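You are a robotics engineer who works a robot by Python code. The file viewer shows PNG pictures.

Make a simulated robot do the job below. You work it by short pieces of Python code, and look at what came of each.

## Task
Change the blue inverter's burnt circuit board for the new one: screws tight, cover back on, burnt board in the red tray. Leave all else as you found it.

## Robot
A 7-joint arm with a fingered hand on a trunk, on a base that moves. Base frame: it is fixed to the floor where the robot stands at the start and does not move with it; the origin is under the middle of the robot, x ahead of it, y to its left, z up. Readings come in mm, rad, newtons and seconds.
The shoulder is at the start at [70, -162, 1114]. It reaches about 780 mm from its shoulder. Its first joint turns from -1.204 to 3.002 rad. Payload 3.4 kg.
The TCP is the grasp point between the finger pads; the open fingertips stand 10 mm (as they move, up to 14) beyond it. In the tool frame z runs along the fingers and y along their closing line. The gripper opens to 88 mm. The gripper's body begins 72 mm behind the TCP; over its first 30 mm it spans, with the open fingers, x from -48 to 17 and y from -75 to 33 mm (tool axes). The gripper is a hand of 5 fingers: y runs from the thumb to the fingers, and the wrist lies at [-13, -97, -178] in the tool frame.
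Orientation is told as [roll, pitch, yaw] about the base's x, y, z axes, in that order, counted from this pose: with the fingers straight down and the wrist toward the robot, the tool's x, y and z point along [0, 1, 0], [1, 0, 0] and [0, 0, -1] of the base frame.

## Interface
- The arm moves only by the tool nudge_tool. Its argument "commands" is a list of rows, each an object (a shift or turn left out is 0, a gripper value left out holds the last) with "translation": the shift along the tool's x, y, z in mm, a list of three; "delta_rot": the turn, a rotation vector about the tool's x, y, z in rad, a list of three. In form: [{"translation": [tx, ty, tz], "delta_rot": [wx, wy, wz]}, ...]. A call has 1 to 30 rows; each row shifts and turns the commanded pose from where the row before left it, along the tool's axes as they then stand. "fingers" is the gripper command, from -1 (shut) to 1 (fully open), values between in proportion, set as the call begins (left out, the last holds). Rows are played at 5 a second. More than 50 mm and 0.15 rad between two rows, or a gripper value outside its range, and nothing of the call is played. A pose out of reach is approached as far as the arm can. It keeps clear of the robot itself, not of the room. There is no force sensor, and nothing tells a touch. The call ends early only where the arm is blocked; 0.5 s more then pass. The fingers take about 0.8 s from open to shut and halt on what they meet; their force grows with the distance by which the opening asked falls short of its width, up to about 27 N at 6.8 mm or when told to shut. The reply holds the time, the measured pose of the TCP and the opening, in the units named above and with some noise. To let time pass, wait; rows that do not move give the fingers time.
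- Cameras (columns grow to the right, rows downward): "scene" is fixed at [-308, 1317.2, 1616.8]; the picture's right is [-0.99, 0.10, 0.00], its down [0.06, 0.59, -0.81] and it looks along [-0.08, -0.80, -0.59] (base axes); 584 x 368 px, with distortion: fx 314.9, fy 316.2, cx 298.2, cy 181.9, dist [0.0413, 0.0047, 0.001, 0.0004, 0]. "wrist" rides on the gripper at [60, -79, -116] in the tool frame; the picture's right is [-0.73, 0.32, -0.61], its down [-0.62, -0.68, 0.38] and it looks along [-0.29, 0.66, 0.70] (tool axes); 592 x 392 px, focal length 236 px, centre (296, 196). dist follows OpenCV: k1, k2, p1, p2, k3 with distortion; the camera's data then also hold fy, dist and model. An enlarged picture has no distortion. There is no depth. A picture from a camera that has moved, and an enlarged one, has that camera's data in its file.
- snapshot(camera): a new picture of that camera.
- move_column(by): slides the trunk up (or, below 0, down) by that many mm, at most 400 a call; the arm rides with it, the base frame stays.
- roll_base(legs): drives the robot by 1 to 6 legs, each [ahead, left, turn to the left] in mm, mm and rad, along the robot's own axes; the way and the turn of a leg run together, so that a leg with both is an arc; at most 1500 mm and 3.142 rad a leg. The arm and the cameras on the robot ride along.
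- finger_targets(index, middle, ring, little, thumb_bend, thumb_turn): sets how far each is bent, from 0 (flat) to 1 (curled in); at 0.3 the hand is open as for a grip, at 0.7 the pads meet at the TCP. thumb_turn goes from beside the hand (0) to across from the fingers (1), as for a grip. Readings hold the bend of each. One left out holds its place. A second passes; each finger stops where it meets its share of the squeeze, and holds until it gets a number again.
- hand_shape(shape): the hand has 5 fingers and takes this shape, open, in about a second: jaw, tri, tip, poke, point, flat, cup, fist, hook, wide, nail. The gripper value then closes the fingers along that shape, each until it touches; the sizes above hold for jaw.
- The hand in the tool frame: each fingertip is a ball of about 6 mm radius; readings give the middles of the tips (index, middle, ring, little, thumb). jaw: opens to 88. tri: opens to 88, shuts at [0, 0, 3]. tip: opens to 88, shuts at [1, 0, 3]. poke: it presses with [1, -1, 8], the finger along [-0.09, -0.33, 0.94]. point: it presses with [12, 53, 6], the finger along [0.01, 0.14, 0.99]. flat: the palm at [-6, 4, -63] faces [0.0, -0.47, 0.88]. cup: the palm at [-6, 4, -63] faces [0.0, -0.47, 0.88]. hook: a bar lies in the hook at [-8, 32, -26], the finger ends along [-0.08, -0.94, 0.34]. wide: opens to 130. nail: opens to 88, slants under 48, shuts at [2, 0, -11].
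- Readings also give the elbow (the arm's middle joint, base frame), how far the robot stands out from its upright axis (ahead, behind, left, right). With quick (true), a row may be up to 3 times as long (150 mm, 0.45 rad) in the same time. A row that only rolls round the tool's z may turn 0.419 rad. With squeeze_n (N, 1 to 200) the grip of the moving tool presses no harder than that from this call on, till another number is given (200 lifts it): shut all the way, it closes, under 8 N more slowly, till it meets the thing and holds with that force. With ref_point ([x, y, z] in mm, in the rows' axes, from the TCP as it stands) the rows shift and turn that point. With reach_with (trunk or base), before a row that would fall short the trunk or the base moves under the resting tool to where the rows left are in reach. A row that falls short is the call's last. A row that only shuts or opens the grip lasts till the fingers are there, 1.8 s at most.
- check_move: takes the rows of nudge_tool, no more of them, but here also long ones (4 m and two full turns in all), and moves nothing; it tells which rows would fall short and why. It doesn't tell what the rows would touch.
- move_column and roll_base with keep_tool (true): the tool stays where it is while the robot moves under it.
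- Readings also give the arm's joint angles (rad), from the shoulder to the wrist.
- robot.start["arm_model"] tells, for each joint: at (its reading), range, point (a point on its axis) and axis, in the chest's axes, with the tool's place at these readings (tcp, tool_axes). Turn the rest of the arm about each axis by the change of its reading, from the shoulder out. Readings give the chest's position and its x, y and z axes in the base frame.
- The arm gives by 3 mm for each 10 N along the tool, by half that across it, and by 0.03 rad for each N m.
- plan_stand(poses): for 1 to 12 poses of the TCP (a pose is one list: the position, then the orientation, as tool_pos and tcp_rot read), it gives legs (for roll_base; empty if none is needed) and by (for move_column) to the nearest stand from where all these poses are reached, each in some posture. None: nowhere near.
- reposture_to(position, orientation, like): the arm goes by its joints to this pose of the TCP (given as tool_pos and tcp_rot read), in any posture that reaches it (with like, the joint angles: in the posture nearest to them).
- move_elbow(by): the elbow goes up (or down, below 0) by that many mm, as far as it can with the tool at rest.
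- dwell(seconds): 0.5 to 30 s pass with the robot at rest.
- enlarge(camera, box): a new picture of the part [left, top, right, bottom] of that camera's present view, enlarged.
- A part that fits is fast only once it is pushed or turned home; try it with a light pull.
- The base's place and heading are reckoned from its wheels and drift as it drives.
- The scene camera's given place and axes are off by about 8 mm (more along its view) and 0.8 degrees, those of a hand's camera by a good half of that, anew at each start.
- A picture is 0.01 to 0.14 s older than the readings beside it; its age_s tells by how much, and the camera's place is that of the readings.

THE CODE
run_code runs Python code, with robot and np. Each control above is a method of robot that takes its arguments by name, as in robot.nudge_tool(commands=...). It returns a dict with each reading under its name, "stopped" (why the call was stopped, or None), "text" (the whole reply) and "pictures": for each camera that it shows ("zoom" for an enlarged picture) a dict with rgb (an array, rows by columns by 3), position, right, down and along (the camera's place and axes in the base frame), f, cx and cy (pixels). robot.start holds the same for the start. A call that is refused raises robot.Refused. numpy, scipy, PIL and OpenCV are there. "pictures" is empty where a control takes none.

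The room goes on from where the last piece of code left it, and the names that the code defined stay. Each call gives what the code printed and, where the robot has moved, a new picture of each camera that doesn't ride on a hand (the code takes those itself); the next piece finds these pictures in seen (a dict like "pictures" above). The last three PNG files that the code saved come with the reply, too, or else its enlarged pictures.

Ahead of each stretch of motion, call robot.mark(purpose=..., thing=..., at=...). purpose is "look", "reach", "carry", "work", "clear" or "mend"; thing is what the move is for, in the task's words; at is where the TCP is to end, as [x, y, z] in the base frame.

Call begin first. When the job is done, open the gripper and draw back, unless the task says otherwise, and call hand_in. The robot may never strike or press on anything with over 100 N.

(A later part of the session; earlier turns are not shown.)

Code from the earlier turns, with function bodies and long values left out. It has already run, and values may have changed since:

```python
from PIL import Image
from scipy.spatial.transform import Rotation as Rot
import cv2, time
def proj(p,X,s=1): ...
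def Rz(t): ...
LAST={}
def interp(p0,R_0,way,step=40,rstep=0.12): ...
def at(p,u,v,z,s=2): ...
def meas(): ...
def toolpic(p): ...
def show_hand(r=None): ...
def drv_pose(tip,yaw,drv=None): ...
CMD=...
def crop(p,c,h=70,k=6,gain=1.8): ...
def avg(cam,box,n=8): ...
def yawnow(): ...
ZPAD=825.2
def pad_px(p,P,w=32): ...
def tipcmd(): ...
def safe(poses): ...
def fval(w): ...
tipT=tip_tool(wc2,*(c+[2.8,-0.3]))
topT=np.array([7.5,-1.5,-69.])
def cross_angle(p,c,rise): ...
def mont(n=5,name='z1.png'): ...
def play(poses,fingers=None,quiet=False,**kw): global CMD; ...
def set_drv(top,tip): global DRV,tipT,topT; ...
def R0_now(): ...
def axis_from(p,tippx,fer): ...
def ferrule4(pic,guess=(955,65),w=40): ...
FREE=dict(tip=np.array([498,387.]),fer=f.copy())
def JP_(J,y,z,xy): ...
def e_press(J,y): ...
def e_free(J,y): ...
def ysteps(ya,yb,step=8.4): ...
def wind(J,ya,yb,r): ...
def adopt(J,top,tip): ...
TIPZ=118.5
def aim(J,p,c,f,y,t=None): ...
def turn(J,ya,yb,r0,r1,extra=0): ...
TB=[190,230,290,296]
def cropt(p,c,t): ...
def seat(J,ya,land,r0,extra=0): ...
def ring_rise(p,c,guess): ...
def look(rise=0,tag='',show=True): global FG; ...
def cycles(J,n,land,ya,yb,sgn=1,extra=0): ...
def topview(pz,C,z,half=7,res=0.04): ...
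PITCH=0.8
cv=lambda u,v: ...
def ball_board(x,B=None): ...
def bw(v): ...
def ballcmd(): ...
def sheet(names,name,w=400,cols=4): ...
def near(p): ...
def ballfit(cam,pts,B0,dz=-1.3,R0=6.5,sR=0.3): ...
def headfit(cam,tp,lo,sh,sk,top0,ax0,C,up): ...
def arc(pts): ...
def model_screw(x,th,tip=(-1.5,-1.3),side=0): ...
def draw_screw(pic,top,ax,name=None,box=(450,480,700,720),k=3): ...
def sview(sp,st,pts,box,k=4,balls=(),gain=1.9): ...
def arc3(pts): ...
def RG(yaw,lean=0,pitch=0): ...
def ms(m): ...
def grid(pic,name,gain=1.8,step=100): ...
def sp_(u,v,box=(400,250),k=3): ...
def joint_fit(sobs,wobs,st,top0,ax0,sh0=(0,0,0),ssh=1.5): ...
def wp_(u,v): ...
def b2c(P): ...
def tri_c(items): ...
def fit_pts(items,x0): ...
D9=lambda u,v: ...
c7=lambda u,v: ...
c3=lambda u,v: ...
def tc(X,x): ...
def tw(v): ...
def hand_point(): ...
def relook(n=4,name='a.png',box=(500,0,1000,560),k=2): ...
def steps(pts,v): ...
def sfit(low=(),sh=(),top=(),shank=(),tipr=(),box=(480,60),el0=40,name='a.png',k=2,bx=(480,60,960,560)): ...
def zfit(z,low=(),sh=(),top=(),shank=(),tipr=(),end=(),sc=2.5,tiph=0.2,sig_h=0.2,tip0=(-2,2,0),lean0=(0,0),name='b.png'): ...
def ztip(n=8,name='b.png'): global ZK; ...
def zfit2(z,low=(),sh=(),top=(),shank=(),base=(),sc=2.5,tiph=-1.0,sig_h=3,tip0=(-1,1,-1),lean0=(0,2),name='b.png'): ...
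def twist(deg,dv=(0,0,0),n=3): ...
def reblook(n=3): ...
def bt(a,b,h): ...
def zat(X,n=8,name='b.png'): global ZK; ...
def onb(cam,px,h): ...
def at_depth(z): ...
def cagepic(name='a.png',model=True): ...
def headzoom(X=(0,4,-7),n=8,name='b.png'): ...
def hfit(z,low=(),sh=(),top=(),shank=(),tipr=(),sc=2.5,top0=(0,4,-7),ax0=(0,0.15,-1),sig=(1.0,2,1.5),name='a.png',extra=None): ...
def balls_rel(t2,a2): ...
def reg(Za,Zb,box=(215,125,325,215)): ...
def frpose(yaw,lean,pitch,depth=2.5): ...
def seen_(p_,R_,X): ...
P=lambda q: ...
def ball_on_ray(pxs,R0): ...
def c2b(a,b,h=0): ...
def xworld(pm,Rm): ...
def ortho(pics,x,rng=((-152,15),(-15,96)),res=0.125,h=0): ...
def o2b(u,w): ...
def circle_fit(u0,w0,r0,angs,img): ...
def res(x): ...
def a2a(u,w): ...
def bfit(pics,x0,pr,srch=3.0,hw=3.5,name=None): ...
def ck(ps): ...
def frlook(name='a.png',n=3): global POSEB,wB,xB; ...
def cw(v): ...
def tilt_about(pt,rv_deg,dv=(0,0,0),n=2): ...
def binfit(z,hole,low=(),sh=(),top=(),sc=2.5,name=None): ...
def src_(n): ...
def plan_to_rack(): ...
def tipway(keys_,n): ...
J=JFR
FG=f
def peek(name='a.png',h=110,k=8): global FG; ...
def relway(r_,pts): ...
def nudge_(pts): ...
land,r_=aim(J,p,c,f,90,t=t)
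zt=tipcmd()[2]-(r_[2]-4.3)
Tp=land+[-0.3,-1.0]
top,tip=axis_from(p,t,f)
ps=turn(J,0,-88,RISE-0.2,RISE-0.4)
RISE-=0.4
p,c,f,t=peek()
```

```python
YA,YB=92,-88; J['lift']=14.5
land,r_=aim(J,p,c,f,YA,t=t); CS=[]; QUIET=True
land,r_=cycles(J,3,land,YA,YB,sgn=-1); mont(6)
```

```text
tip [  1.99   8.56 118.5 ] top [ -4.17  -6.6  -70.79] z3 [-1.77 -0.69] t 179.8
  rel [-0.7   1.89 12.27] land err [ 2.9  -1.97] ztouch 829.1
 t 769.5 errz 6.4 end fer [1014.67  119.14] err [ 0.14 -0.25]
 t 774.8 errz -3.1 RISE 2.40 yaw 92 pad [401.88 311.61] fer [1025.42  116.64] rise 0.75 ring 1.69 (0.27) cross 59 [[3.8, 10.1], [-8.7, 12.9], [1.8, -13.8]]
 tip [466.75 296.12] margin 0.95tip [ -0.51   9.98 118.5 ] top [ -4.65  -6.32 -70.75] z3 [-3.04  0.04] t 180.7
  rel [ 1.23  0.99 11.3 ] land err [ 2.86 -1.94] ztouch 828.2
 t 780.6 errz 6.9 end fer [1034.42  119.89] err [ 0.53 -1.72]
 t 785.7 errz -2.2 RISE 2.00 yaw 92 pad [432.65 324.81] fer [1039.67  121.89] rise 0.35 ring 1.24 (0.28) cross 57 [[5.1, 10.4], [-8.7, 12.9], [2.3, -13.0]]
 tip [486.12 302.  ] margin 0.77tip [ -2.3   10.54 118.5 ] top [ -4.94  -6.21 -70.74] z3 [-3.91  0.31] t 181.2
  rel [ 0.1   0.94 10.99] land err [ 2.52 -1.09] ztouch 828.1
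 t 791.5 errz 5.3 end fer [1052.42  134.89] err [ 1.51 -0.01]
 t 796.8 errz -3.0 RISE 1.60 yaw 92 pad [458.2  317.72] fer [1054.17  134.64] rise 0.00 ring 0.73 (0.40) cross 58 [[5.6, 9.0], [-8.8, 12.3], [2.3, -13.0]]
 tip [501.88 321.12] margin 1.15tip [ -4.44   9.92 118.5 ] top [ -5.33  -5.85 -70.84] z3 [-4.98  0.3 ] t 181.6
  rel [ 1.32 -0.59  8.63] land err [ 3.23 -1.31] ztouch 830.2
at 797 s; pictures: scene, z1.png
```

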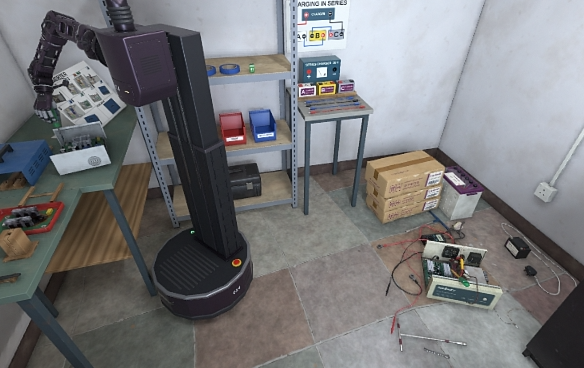

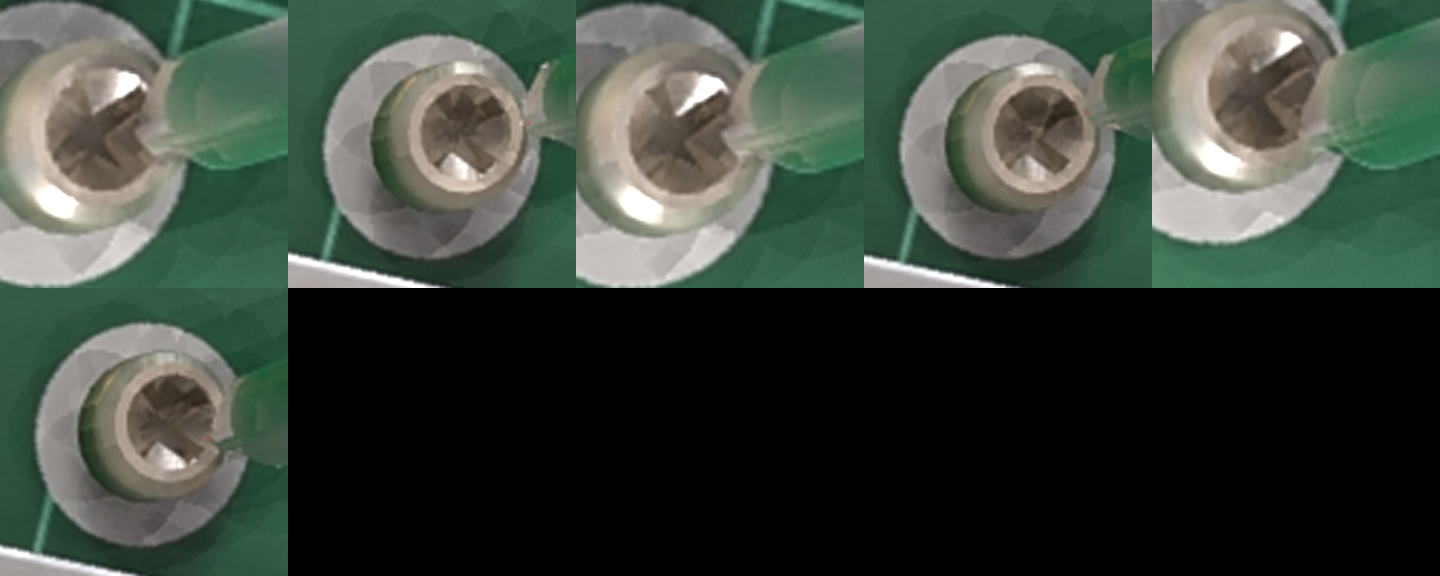

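```python
def reseat_square(J,land,ya,z3=(2.0,0.6),sq=12):
    ps=seat(J,ya,land,RISE,-3.0); ps[-1]=JP_(J,ya,RISE+3.0,land); safe(ps); play(ps)
    p,c,f=look(RISE,'seated'); return p,c,f
robot.mark(purpose='mend',thing='green screwdriver',at=[float(x) for x in JP_(J,YA,RISE+3,land)[0]])
CS=[]; p,c,f=reseat_square(J,land,YA); Image.fromarray(crop(p,c,h=110,k=8)).save('a.png')
```

```text
t 798.1 errz 3.7 seated yaw 92 pad [469.14 332.29] fer [1057.67  132.89] rise -0.05 ring 0.88 (0.29) cross 57 [[4.9, 9.2], [-8.8, 12.3], [2.5, -13.0]]
at 798 s; pictures: scene, a.png
```

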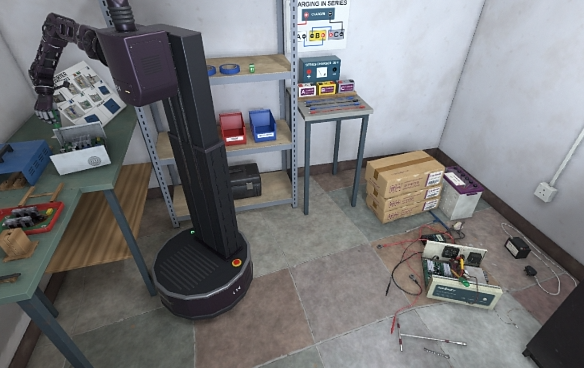

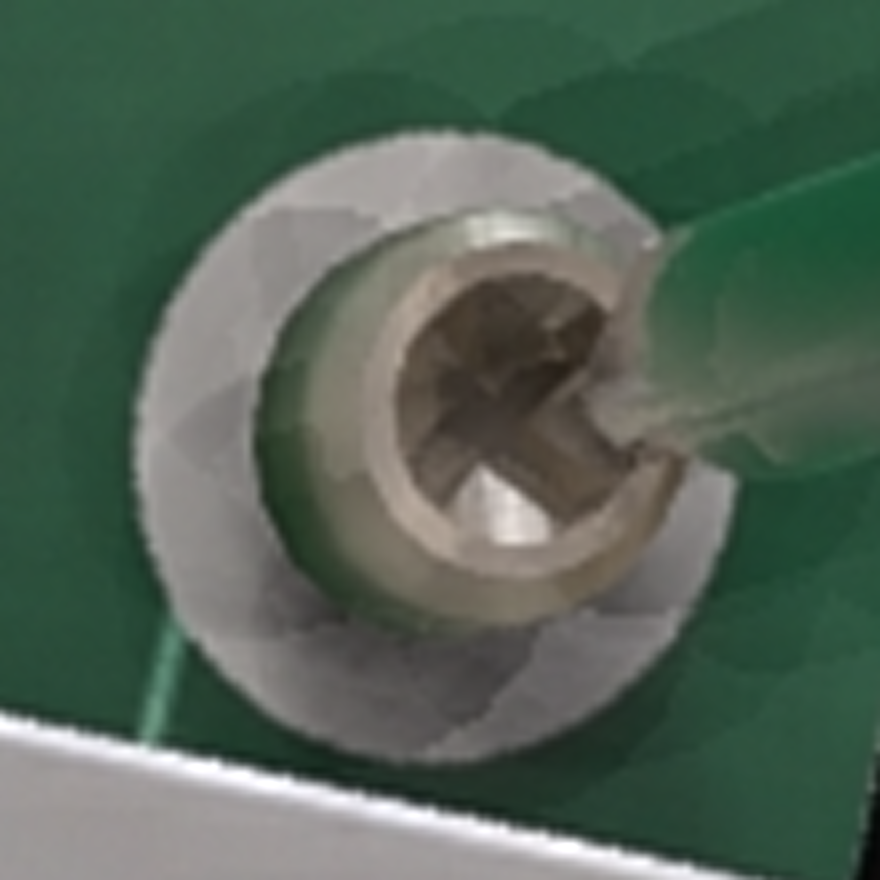

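```python
nudge_([(0,0,3),(-0.5,-0.5,5.5),(-1.4,-1.4,5.5),(-1.5,-1.5,2.5),(-1.5,-1.5,-1.0)])
p,c,f=look(RISE,'seated'); Image.fromarray(crop(p,c,h=110,k=8)).save('a.png')
```

```text
t 799.3 errz 3.2 seated yaw 92 pad [480.44 329.33] fer [1062.92  133.14] rise 0.00 ring 0.95 (0.22) cross 57 [[4.9, 9.2], [-8.8, 12.3], [1.5, -12.5]]
at 799 s; pictures: scene, a.png
```

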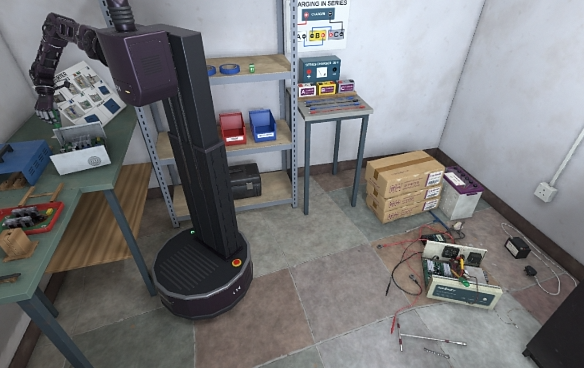

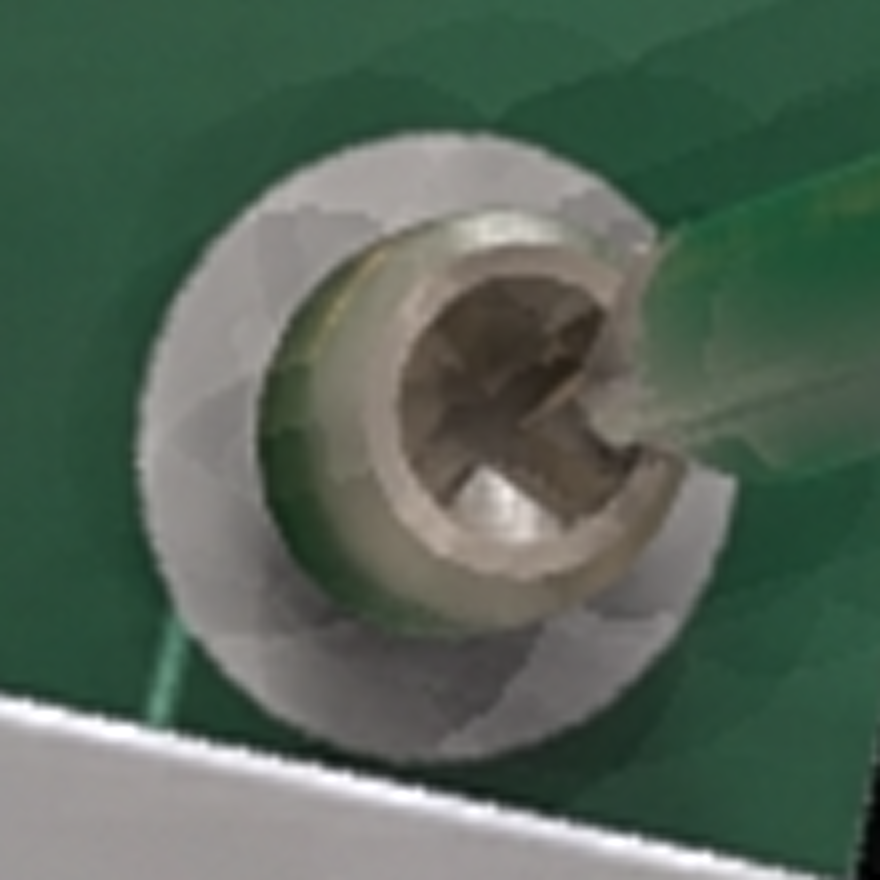

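```python
def square2(J,p,c,f,tpx,z3=(2.0,0.6),sq=12,yaw=None):
    global FG
    off=np.array(tpx,float)-c
    top,tip=axis_from(p,tpx,f); T=CMD[0]+CMD[1]@tip
    ax=np.array([z3[0]-top[0],z3[1]-top[1],3-top[2]]); ax/=np.linalg.norm(ax)
    set_drv(top,top+ax*(TIPZ-top[2])/ax[2]); Pn=drv_pose(T,yawnow() if yaw is None else yaw); Pn=(T-Pn[1]@tipT,Pn[1])
    p0=(CMD[0].copy(),CMD[1].copy()); ps=[p0,p0]+interp(*p0,[Pn],step=5,rstep=0.05); safe(ps)
    play(ps,fingers=fval(27),squeeze_n=sq)
    play([Pn],fingers=fval(8),squeeze_n=sq); show_hand()
    FG=proj(toolpic(p),(topT+tipT)/2,2); J['tipT']=tipT.copy()
    p,c,f=look(RISE,'regripped')
    top,tip=axis_from(p,c+off,f); adopt(J,top,tip); FREE.update(tip=c+off,fer=f.copy()); return p,c,f
p,c,f=square2(J,p,c,f,(518,319),z3=(1.5,0.3),yaw=92); Image.fromarray(crop(p,c,h=110,k=8)).save('a.png'); print(tipcmd(),J['P'][:2]-e_press(J,92))
```

```text
tip [ -5.61  10.91 118.5 ] top [ -5.2   -5.83 -70.76] z3 [-5.36  0.69] t 182.0
 t 801.2 errz 3.0 t 802.3 errz 2.9 bend [0.64, 0.65, 0.68, 0.67, 0.58, 1.0] tips [[4.5, 13.1, 2.7], [-9.3, 12.6, 3.5], [-22.6, 8.4, -0.4], [-36.3, 11.1, -10.2], [1.6, -15.7, 0.6]] w 18.7
 regripped yaw 92 pad [339.92 225.53] fer [971.54  63.52] rise 0.00 ring 0.84 (0.26) cross 55 [[4.5, 13.1], [-9.3, 12.6], [1.6, -15.7]]
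tip [ 10.16  11.42 118.5 ] top [ -5.83  -5.93 -70.03] z3 [0.36 0.79] t 179.9
[ 620.58 -152.89  825.41] [ 617.88 -155.3 ]
at 802 s; pictures: scene, a.png
```

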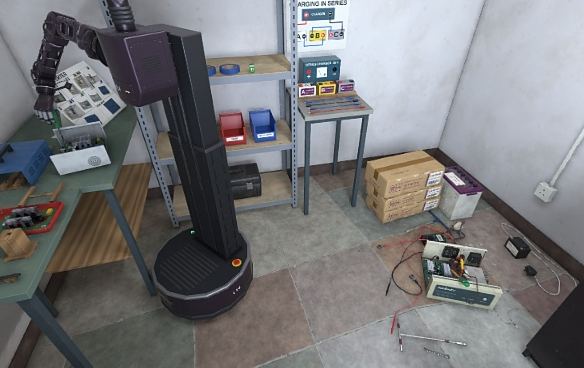

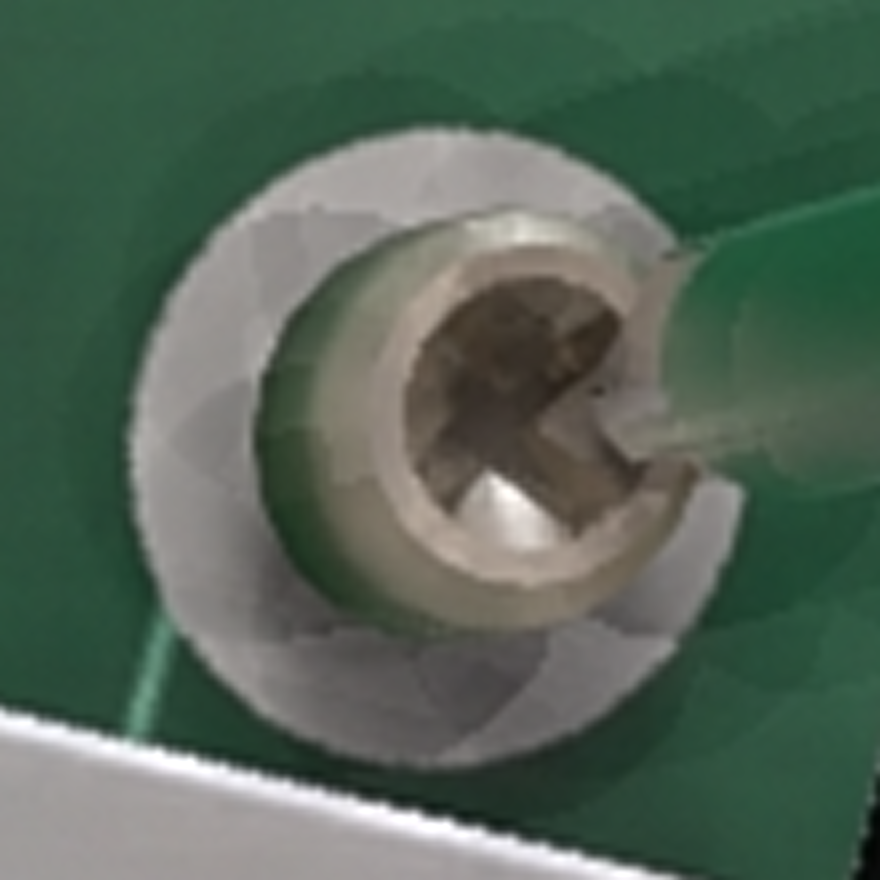

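```python
robot.mark(purpose='work',thing='far right screw',at=[float(x) for x in JP_(J,YB,RISE,J['P'][:2])[0]])
Tn=tipcmd(); ps=[JP_(J,YA,RISE+8,Tn[:2]),JP_(J,YA,RISE+14,Tn[:2]-[0.8,0.8])]; safe(ps); play(ps)
CS=[]; p,c,f=look(RISE,'hover'); land,r_=aim(J,p,c,f,YA); CS[-1]=cv2.resize(cropt(p,c,FREE['tip']),(288,288),interpolation=cv2.INTER_AREA)
J['bias']=np.array([-1.5,-0.9]); DRIFT=np.array([-1.2,0.3,0])
def turn2(J,ya,yb,r0,r1,extra=0,drift=None):
    drift=DRIFT if drift is None else drift; out=[]
    for y,u in ysteps(ya,yb):
        R_=Rz(np.radians(y))@J['R0']; out.append((np.r_[J['P'][:2]-e_press(J,y),J['zp']+r0+(r1-r0)*u-extra]-R_@(J['tipT']+drift*u*abs(yb-ya)/180),R_))
    return out
def seat2(J,ya,land,r0,extra=0):
    land=land+J['bias']; Tp=(land+J['P'][:2]-e_press(J,ya))/2; Tn=tipcmd(); z0=Tn[2]-J['zp']
    return [JP_(J,ya,z0-1.0,land),JP_(J,ya,r0+9,land),JP_(J,ya,r0+4,land),JP_(J,ya,r0-extra,Tp)]
def endlook(tag='end'):
    global FG
    p=avg('wrist',TB,3); f=ferrule4(p,guess=FG,w=35); c,_,_=pad_px(p,J['P'],w=45); tp_=FREE['tip']+1.5*(f-FREE['fer'])
    print(' ',tag,'fer',f,'tip-pad',(tp_-c).round(0),'err',((meas()[0]+meas()[1]@J['tipT'])[:2]-J['P'][:2]).round(1),'cross %.0f'%cross_angle(p,c,RISE)); CS.append(crop(p,c+[12,-4],h=80,k=3.6)); FG=f; return p,c,f
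def cycle2(J,land,ya,yb,extra=0,ya2=None):
    global RISE
    d=-abs(yb-ya)/360*PITCH
    ps=seat2(J,ya,land,RISE,extra)+turn2(J,ya,yb,RISE,RISE+d,extra); safe(ps); play(ps); RISE+=d; endlook()
    ya2=ya if ya2 is None else ya2
    wind(J,yb,ya2,RISE); p,c,f=look(RISE,'RISE %.2f'%RISE); out=aim(J,p,c,f,ya2); CS[-1]=cv2.resize(cropt(p,c,FREE['tip']),(288,288),interpolation=cv2.INTER_AREA); return out
land,r_=cycle2(J,land,YA,YB); mont(3)
```

```text
t 803.2 errz -2.9 hover yaw 92 pad [321.34 223.71] fer [973.79  69.77] rise 0.05 ring 0.93 (0.31) cross 57 [[4.5, 13.1], [-9.3, 12.6], [-0.4, -15.4]]
 tip [380.85 227.58] margin 0.21tip [  9.31  10.68 118.5 ] top [ -5.57  -5.82 -70.2 ] z3 [0.2  0.58] t 179.8
  rel [2.58 0.63 7.36] land err [ 4.07 -0.34] ztouch 831.0
 t 808.8 errz 3.7  end fer [979.79  75.52] tip-pad [12.  0.] err [2.9 0.8] cross 11
 t 813.9 errz -3.9 RISE 1.20 yaw 92 pad [352.1 247.8] fer [984.04  78.52] rise -0.35 ring 0.52 (0.31) cross 89 [[4.8, 11.9], [-9.2, 11.7], [-0.4, -15.4]]
 tip [405.23 242.7 ] margin 1.00tip [  6.75  10.8  118.5 ] top [ -4.71  -6.17 -70.39] z3 [-0.26  0.43] t 179.9
  rel [1.39 0.6  8.3 ] land err [ 2.91 -1.  ] ztouch 830.2
at 814 s; pictures: scene, z1.png
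```

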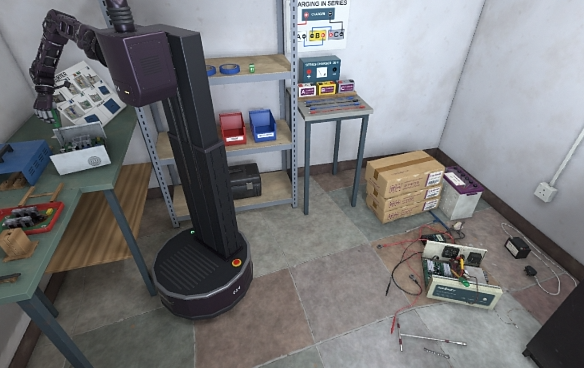

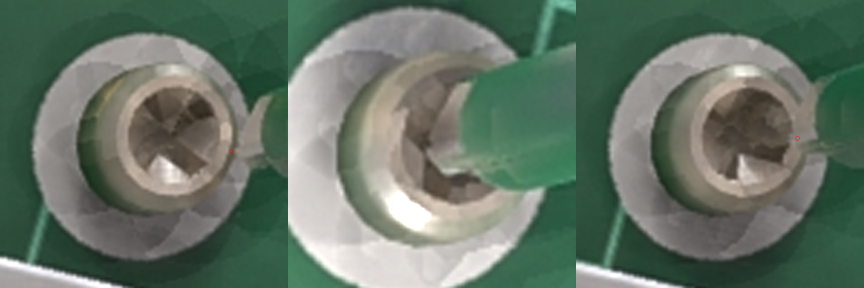

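```python
J['zp']-=1.5; J['lift']=16.0; RISE=1.3; CS=[]
for i in range(2):
    land,r_=cycle2(J,land,YA,YB); ft=LAST['fingertips']
    if np.linalg.norm(r_[:2])>5 or abs(ft[4][0])>5.5 or LAST['width']<10.5 or FREE['m']<0.05: print('CHECK'); break
mont(4)
```

```text
t 819.4 errz 5.0  end fer [992.04  85.27] tip-pad [21.  1.] err [2.1 0.9] cross 13
 t 824.6 errz -3.5 RISE 0.90 yaw 92 pad [377.39 253.62] fer [997.54  88.02] rise -0.70 ring -0.08 (0.38) cross 88 [[4.9, 10.4], [-9.2, 12.4], [0.8, -15.8]]
 tip [413.48 260.95] margin 0.31tip [  5.25   9.88 118.5 ] top [ -5.34  -5.27 -70.6 ] z3 [-1.22  0.62] t 180.2
  rel [ 0.89 -1.23  8.41] land err [ 3.48 -1.56] ztouch 829.8
 t 830.3 errz 4.2  end fer [994.79  99.77] tip-pad [11. 10.] err [ 2.2 -1. ] cross 9
 t 835.5 errz -1.7 RISE 0.50 yaw 92 pad [377.3  265.52] fer [1005.29  101.27] rise -1.10 ring -0.22 (0.33) cross 1 [[4.9, 10.4], [-9.4, 11.9], [2.3, -15.1]]
 tip [431.1  270.83] margin 0.49tip [  3.44  10.04 118.5 ] top [ -5.27  -6.28 -70.6 ] z3 [-1.88  0.07] t 180.3
  rel [ 1.66 -0.68 10.04] land err [ 3.89 -2.16] ztouch 827.7
at 836 s; pictures: scene, z1.png
```

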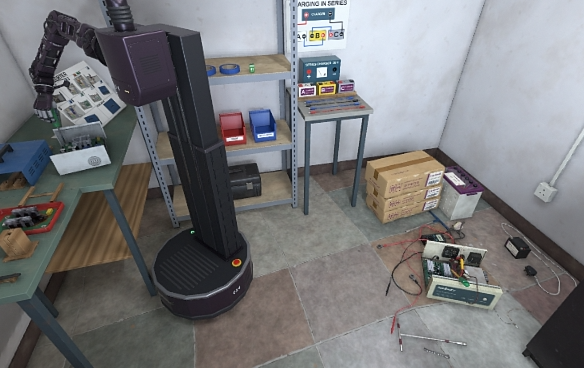

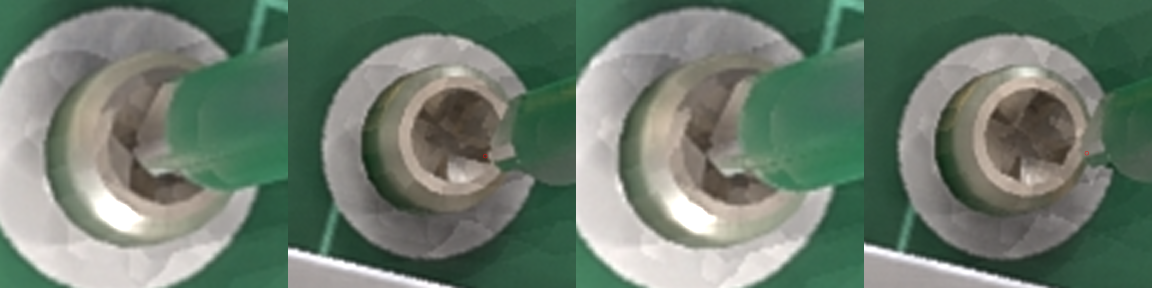

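```python
CS=[]; J['bias']=np.array([-1.7,-0.8])
land,r_=cycle2(J,land,YA,YB,extra=0.5); mont(2); show_hand()
```

```text
t 841.1 errz 3.8  end fer [1008.29  115.52] tip-pad [11.  9.] err [ 3.  -0.1] cross 10
 t 846.2 errz -4.3 RISE 0.10 yaw 92 pad [394.23 284.12] fer [1005.04  107.77] rise -1.15 ring -0.82 (0.38) cross 87 [[5.5, 9.4], [-8.9, 9.6], [3.8, -15.6]]
 tip [433.73 282.58] margin 0.67tip [  2.67   9.31 118.5 ] top [ -4.82  -6.38 -70.7 ] z3 [-1.9  -0.27] t 180.1
  rel [ 0.75 -0.39  8.13] land err [ 4.09 -0.97] ztouch 829.2
 bend [0.67, 0.68, 0.7, 0.7, 0.61, 1.0] tips [[5.5, 9.4, 3.1], [-8.9, 9.6, 2.0], [-23.1, 4.7, 0.2], [-35.1, 7.6, -10.4], [3.8, -15.6, 2.0]] w 14.1
at 846 s; pictures: scene, z1.png
```

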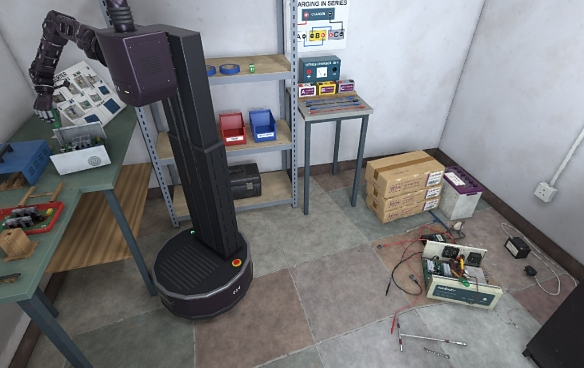

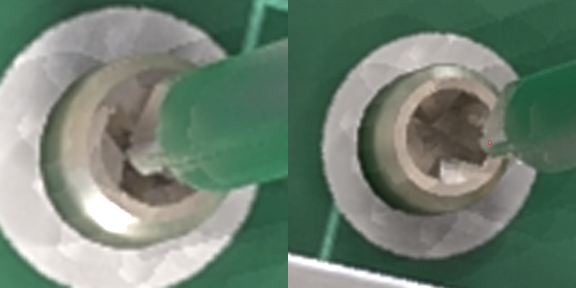

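```python
RISE=0.1; EX=2.5
ps=seat2(J,YA,land,RISE,EX); safe(ps); play(ps); CS=[]
def tight_look(tag):
    global FG
    p=avg('wrist',TB,2); f=ferrule4(p,guess=FG,w=35); FG=f; c,_,_=pad_px(p,J['P'],w=45); u,v=(c+.5)/11.84+TB[:2]
    pz=avg('wrist',[int(u-9),int(v-7),int(u+12),int(v+7)],6); im=np.clip(pz['rgb']*1.7,0,255).astype(np.uint8)[:,60:510].copy(); cv2.putText(im,'%s %.0f'%(tag,yawnow()),(5,20),0,0.7,(255,255,0),2); CS.append(im)
    print(' ',tag,'yaw %.0f'%yawnow(),'fer',f,'pad',c,'cross %.0f'%cross_angle(p,c,0),'rot err %.1f'%np.degrees(Rot.from_matrix(meas()[1]@CMD[1].T).as_rotvec()[2]),[LAST['fingertips'][i][:2] for i in (0,1,4)],LAST['width']); return p,c,f
def mont4(n=8,name='z1.png'):
    L=CS[-n:]; L=L+[np.zeros_like(L[0])]*((-len(L))%4 if len(L)>4 else 0); Image.fromarray(np.vstack([np.hstack(L[i:i+4]) for i in range(0,len(L),4)])).save(name)
p,c,f=tight_look('seated')
y=YA
for k in range(3):
    ps=turn2(J,y,y-25,RISE,RISE,EX,drift=np.zeros(3)); safe(ps); play(ps); y-=25; p,c,f=tight_look('turn')
mont4()
```

```text
t 847.3 errz 6.8  seated yaw 92 fer [1011.54  111.77] pad [435.99 288.01] cross 4 rot err 0.4 [[4.5, 9.4], [-10.0, 8.8], [3.8, -15.6]] 14.2
 t 848.4 errz 7.5  turn yaw 67 fer [1009.29  110.02] pad [436.73 285.93] cross 76 rot err 0.8 [[4.5, 9.4], [-10.0, 8.8], [3.8, -15.6]] 14.1
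 t 849.5 errz 7.8  turn yaw 42 fer [1007.29  108.77] pad [432.28 281.47] cross 51 rot err 0.6 [[4.5, 9.4], [-10.0, 8.8], [3.8, -15.6]] 14.0
 t 850.5 errz 7.1  turn yaw 17 fer [1007.79  115.52] pad [430.06 289.97] cross 28 rot err 0.9 [[4.9, 9.5], [-8.6, 7.6], [3.8, -15.6]] 14.0
at 850 s; pictures: scene, z1.png
```

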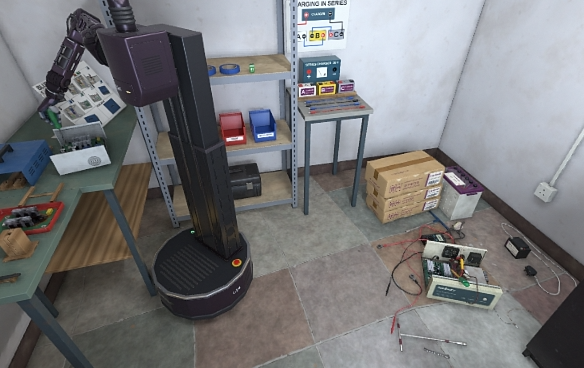

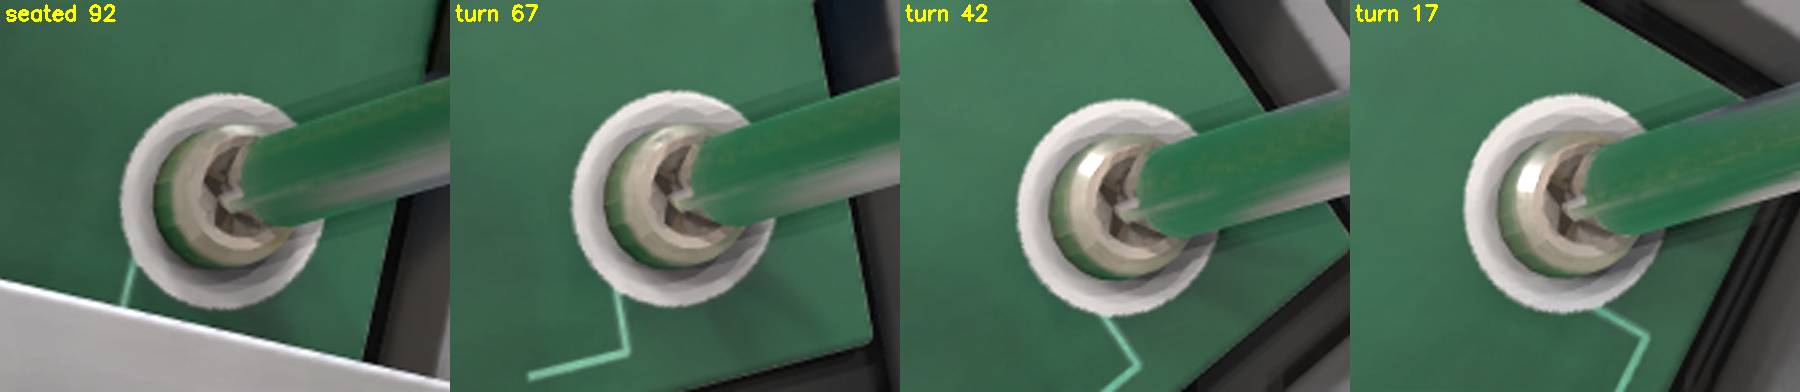

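```python
def tight_look(tag):
    global FG
    p=avg('wrist',TB,6); f=ferrule4(p,guess=FG,w=35); FG=f; c,_,_=pad_px(p,J['P'],w=45)
    im=crop(p,c+[14,-4],h=75,k=6).copy(); cv2.putText(im,'%s %.0f'%(tag,yawnow()),(5,20),0,0.7,(255,255,0),2); CS.append(im)
    print(' ',tag,'yaw %.0f'%yawnow(),'fer',f,'pad',c,'cross %.0f'%cross_angle(p,c,0),'rot err %.1f'%np.degrees(Rot.from_matrix(meas()[1]@CMD[1].T).as_rotvec()[2]),[LAST['fingertips'][i][:2] for i in (0,1,4)],LAST['width']); return p,c,f
CS=[]; p,c,f=tight_look('turn'); cr=cross_angle(p,c,0)
for k in range(3):
    ps=turn2(J,y,y-20,RISE,RISE,EX,drift=np.zeros(3)); safe(ps); play(ps); y-=20; p,c,f=tight_look('turn')
    c2=cross_angle(p,c,0); adv=(cr-c2+30)%90-30; cr=c2
    if adv<9: print('stopped following',adv); break
mont4()
```

```text
turn yaw 17 fer [1007.79  115.52] pad [430.06 289.97] cross 28 rot err 0.9 [[4.9, 9.5], [-8.6, 7.6], [3.8, -15.6]] 14.0
 t 851.4 errz 7.2  turn yaw -3 fer [1006.29  117.02] pad [424.94 288.09] cross 12 rot err 1.2 [[4.9, 9.5], [-8.6, 7.6], [3.8, -15.6]] 14.0
 t 852.4 errz 7.8  turn yaw -23 fer [1003.29  118.52] pad [417.62 289.81] cross 5 rot err 1.0 [[4.9, 9.5], [-8.6, 7.6], [3.8, -15.6]] 13.4
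stopped following 7.385315544102625
at 852 s; pictures: scene, z1.png
```

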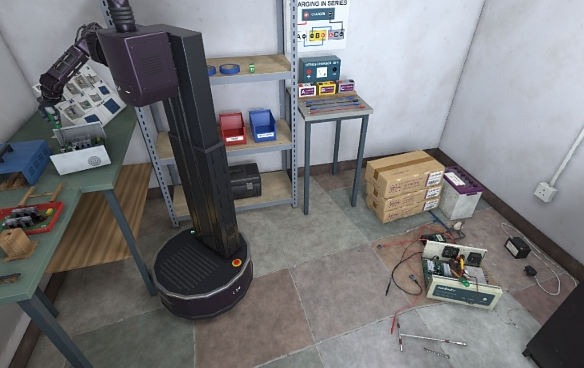

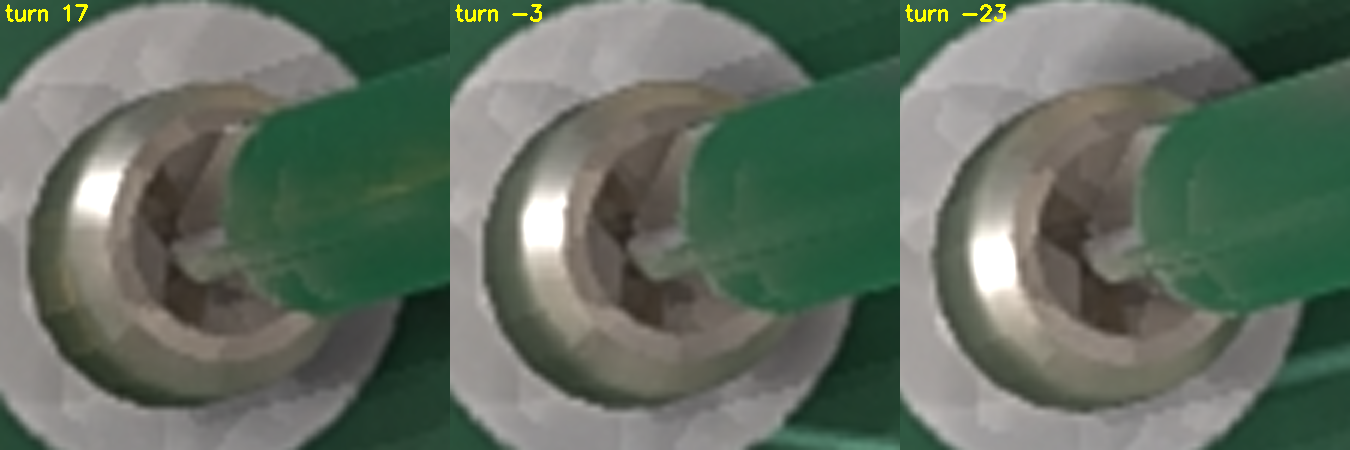

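```python
EX=5.5
ps=turn2(J,y,y-20,RISE,RISE,EX,drift=np.zeros(3)); ps=[JP_(J,y,RISE-EX+1,J['P'][:2]-e_press(J,y))]+ps; safe(ps); play(ps); y-=20; p,c,f=tight_look('turn')
ps=turn2(J,y,y-20,RISE,RISE,EX,drift=np.zeros(3)); safe(ps); play(ps); y-=20; p,c,f=tight_look('turn')
mont4(4)
```

```text
t 853.8 errz 10.4  turn yaw -43 fer [1006.54  122.52] pad [421.24 295.83] cross 6 rot err 1.0 [[4.9, 9.5], [-8.6, 7.6], [3.8, -15.6]] 14.0
 t 854.8 errz 9.3  turn yaw -63 fer [1007.29  120.52] pad [418.68 292.53] cross 81 rot err 0.9 [[4.9, 9.5], [-8.6, 7.6], [3.8, -15.6]] 14.0
at 855 s; pictures: scene, z1.png
```

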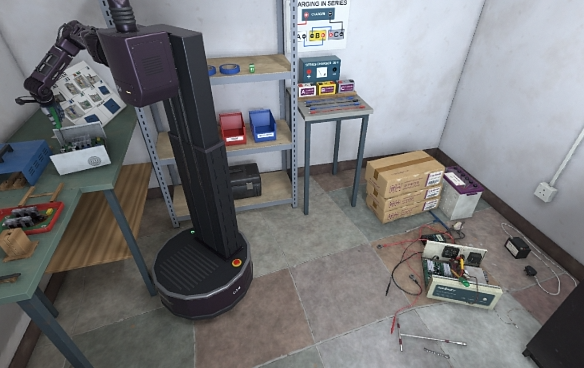

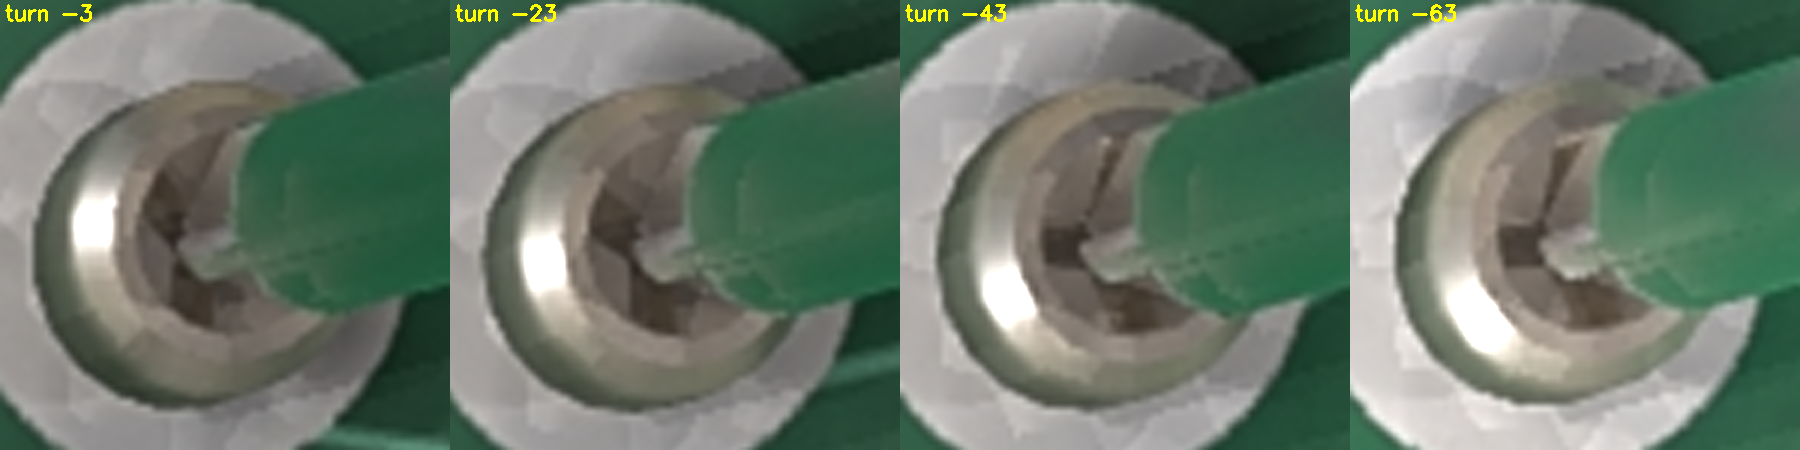

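```python
ps=turn2(J,y,-88,RISE,RISE,EX-1,drift=np.zeros(3)); safe(ps); play(ps); y=-88; p,c,f=tight_look('turn'); print(ring_rise(p,c,0))
mont4(3)
```

```text
t 855.7 errz 9.0  turn yaw -88 fer [1006.04  124.02] pad [416.58 295.23] cross 65 rot err 0.7 [[4.9, 9.5], [-8.6, 7.6], [3.7, -15.0]] 14.0
(np.float64(0.7651644037152892), np.float64(0.23477480459600045))
at 856 s; pictures: scene, z1.png
```

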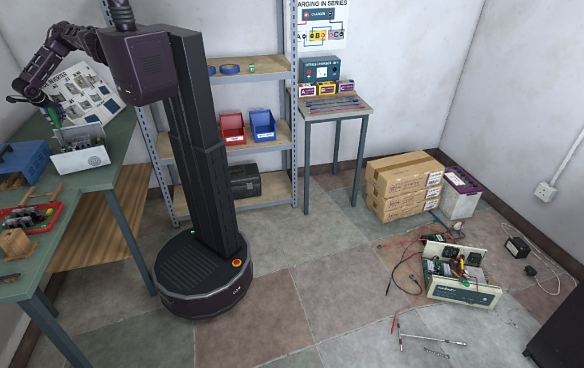

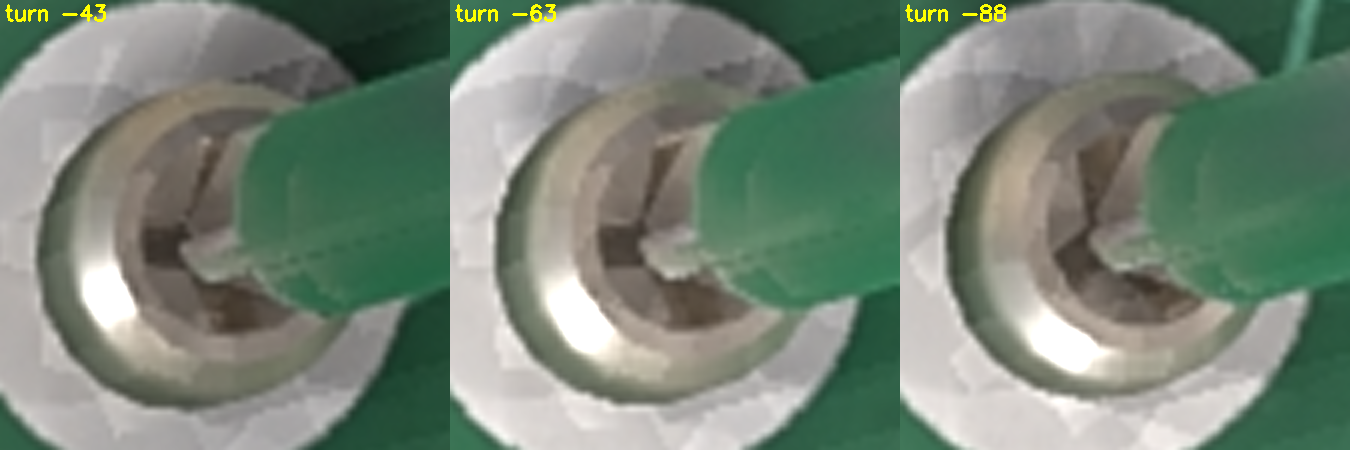

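```python
RISE=0.0; CS=[]
ps=[JP_(J,-88,RISE+2,J['P'][:2]-e_press(J,-88))]; P_=J['P'][:2]; L=J['lift']
ps+=[JP_(J,-88,RISE+L*0.55,P_-(e_press(J,-88)+e_free(J,-88))/2),JP_(J,-88,RISE+L,P_-e_free(J,-88))]+[JP_(J,y_,RISE+L,P_-e_free(J,y_)) for y_,u in ysteps(-88,92)]
safe(ps); play(ps); p,c,f=look(RISE,'free'); land,r_=aim(J,p,c,f,92)
def headview(p,c):
    C=at(p,*c,ZPAD); pz=avg('wrist',TB,10); return np.clip(topview(pz,C,ZPAD+3.8+RISE,half=7,res=0.03)*1.8,0,255).astype(np.uint8)
HV=[headview(p,c)]; Image.fromarray(HV[0]).save('a.png')
```

```text
t 861.2 errz -3.7 free yaw 92 pad [406.95 284.93] fer [1006.54  122.77] rise -1.35 ring -0.73 (0.04) cross 59 [[5.7, 8.5], [-8.8, 8.0], [3.6, -14.0]]
 tip [423.98 302.08] margin 0.47tip [  2.49   7.39 118.5 ] top [ -5.66  -6.14 -70.84] z3 [-2.48 -0.86] t 179.8
  rel [ 0.12 -2.86  8.15] land err [ 4.06 -1.99] ztouch 829.2
at 861 s; pictures: scene, a.png
```

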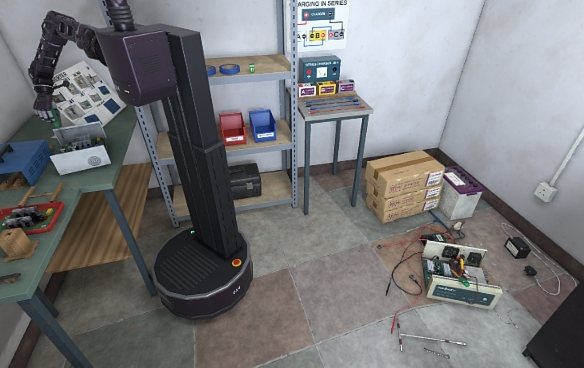

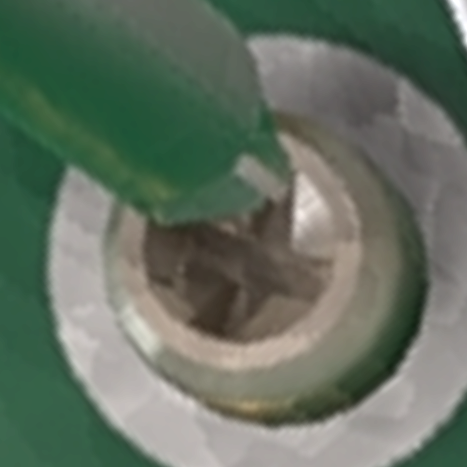

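```python
EX=4.5; CS=[]
ps=seat2(J,92,land,RISE,EX); safe(ps); play(ps); p,c,f=tight_look('seated'); y=92
for k in range(2):
    ps=turn2(J,y,y-25,RISE,RISE,EX,drift=np.zeros(3)); safe(ps); play(ps); y-=25; p,c,f=tight_look('turn')
mont4(3)
```

```text
t 862.4 errz 9.1  seated yaw 92 fer [1012.29  126.77] pad [431.2  308.94] cross 3 rot err 0.6 [[5.3, 8.4], [-9.3, 8.8], [3.6, -15.4]] 13.5
 t 863.4 errz 9.2  turn yaw 67 fer [1014.54  119.77] pad [438.02 296.75] cross 81 rot err 0.6 [[4.8, 8.4], [-9.3, 8.8], [4.6, -14.1]] 13.5
 t 864.4 errz 9.5  turn yaw 42 fer [1015.04  116.52] pad [436.37 289.75] cross 76 rot err 0.7 [[4.8, 8.4], [-9.3, 8.8], [4.6, -14.1]] 13.6
at 864 s; pictures: scene, z1.png
```

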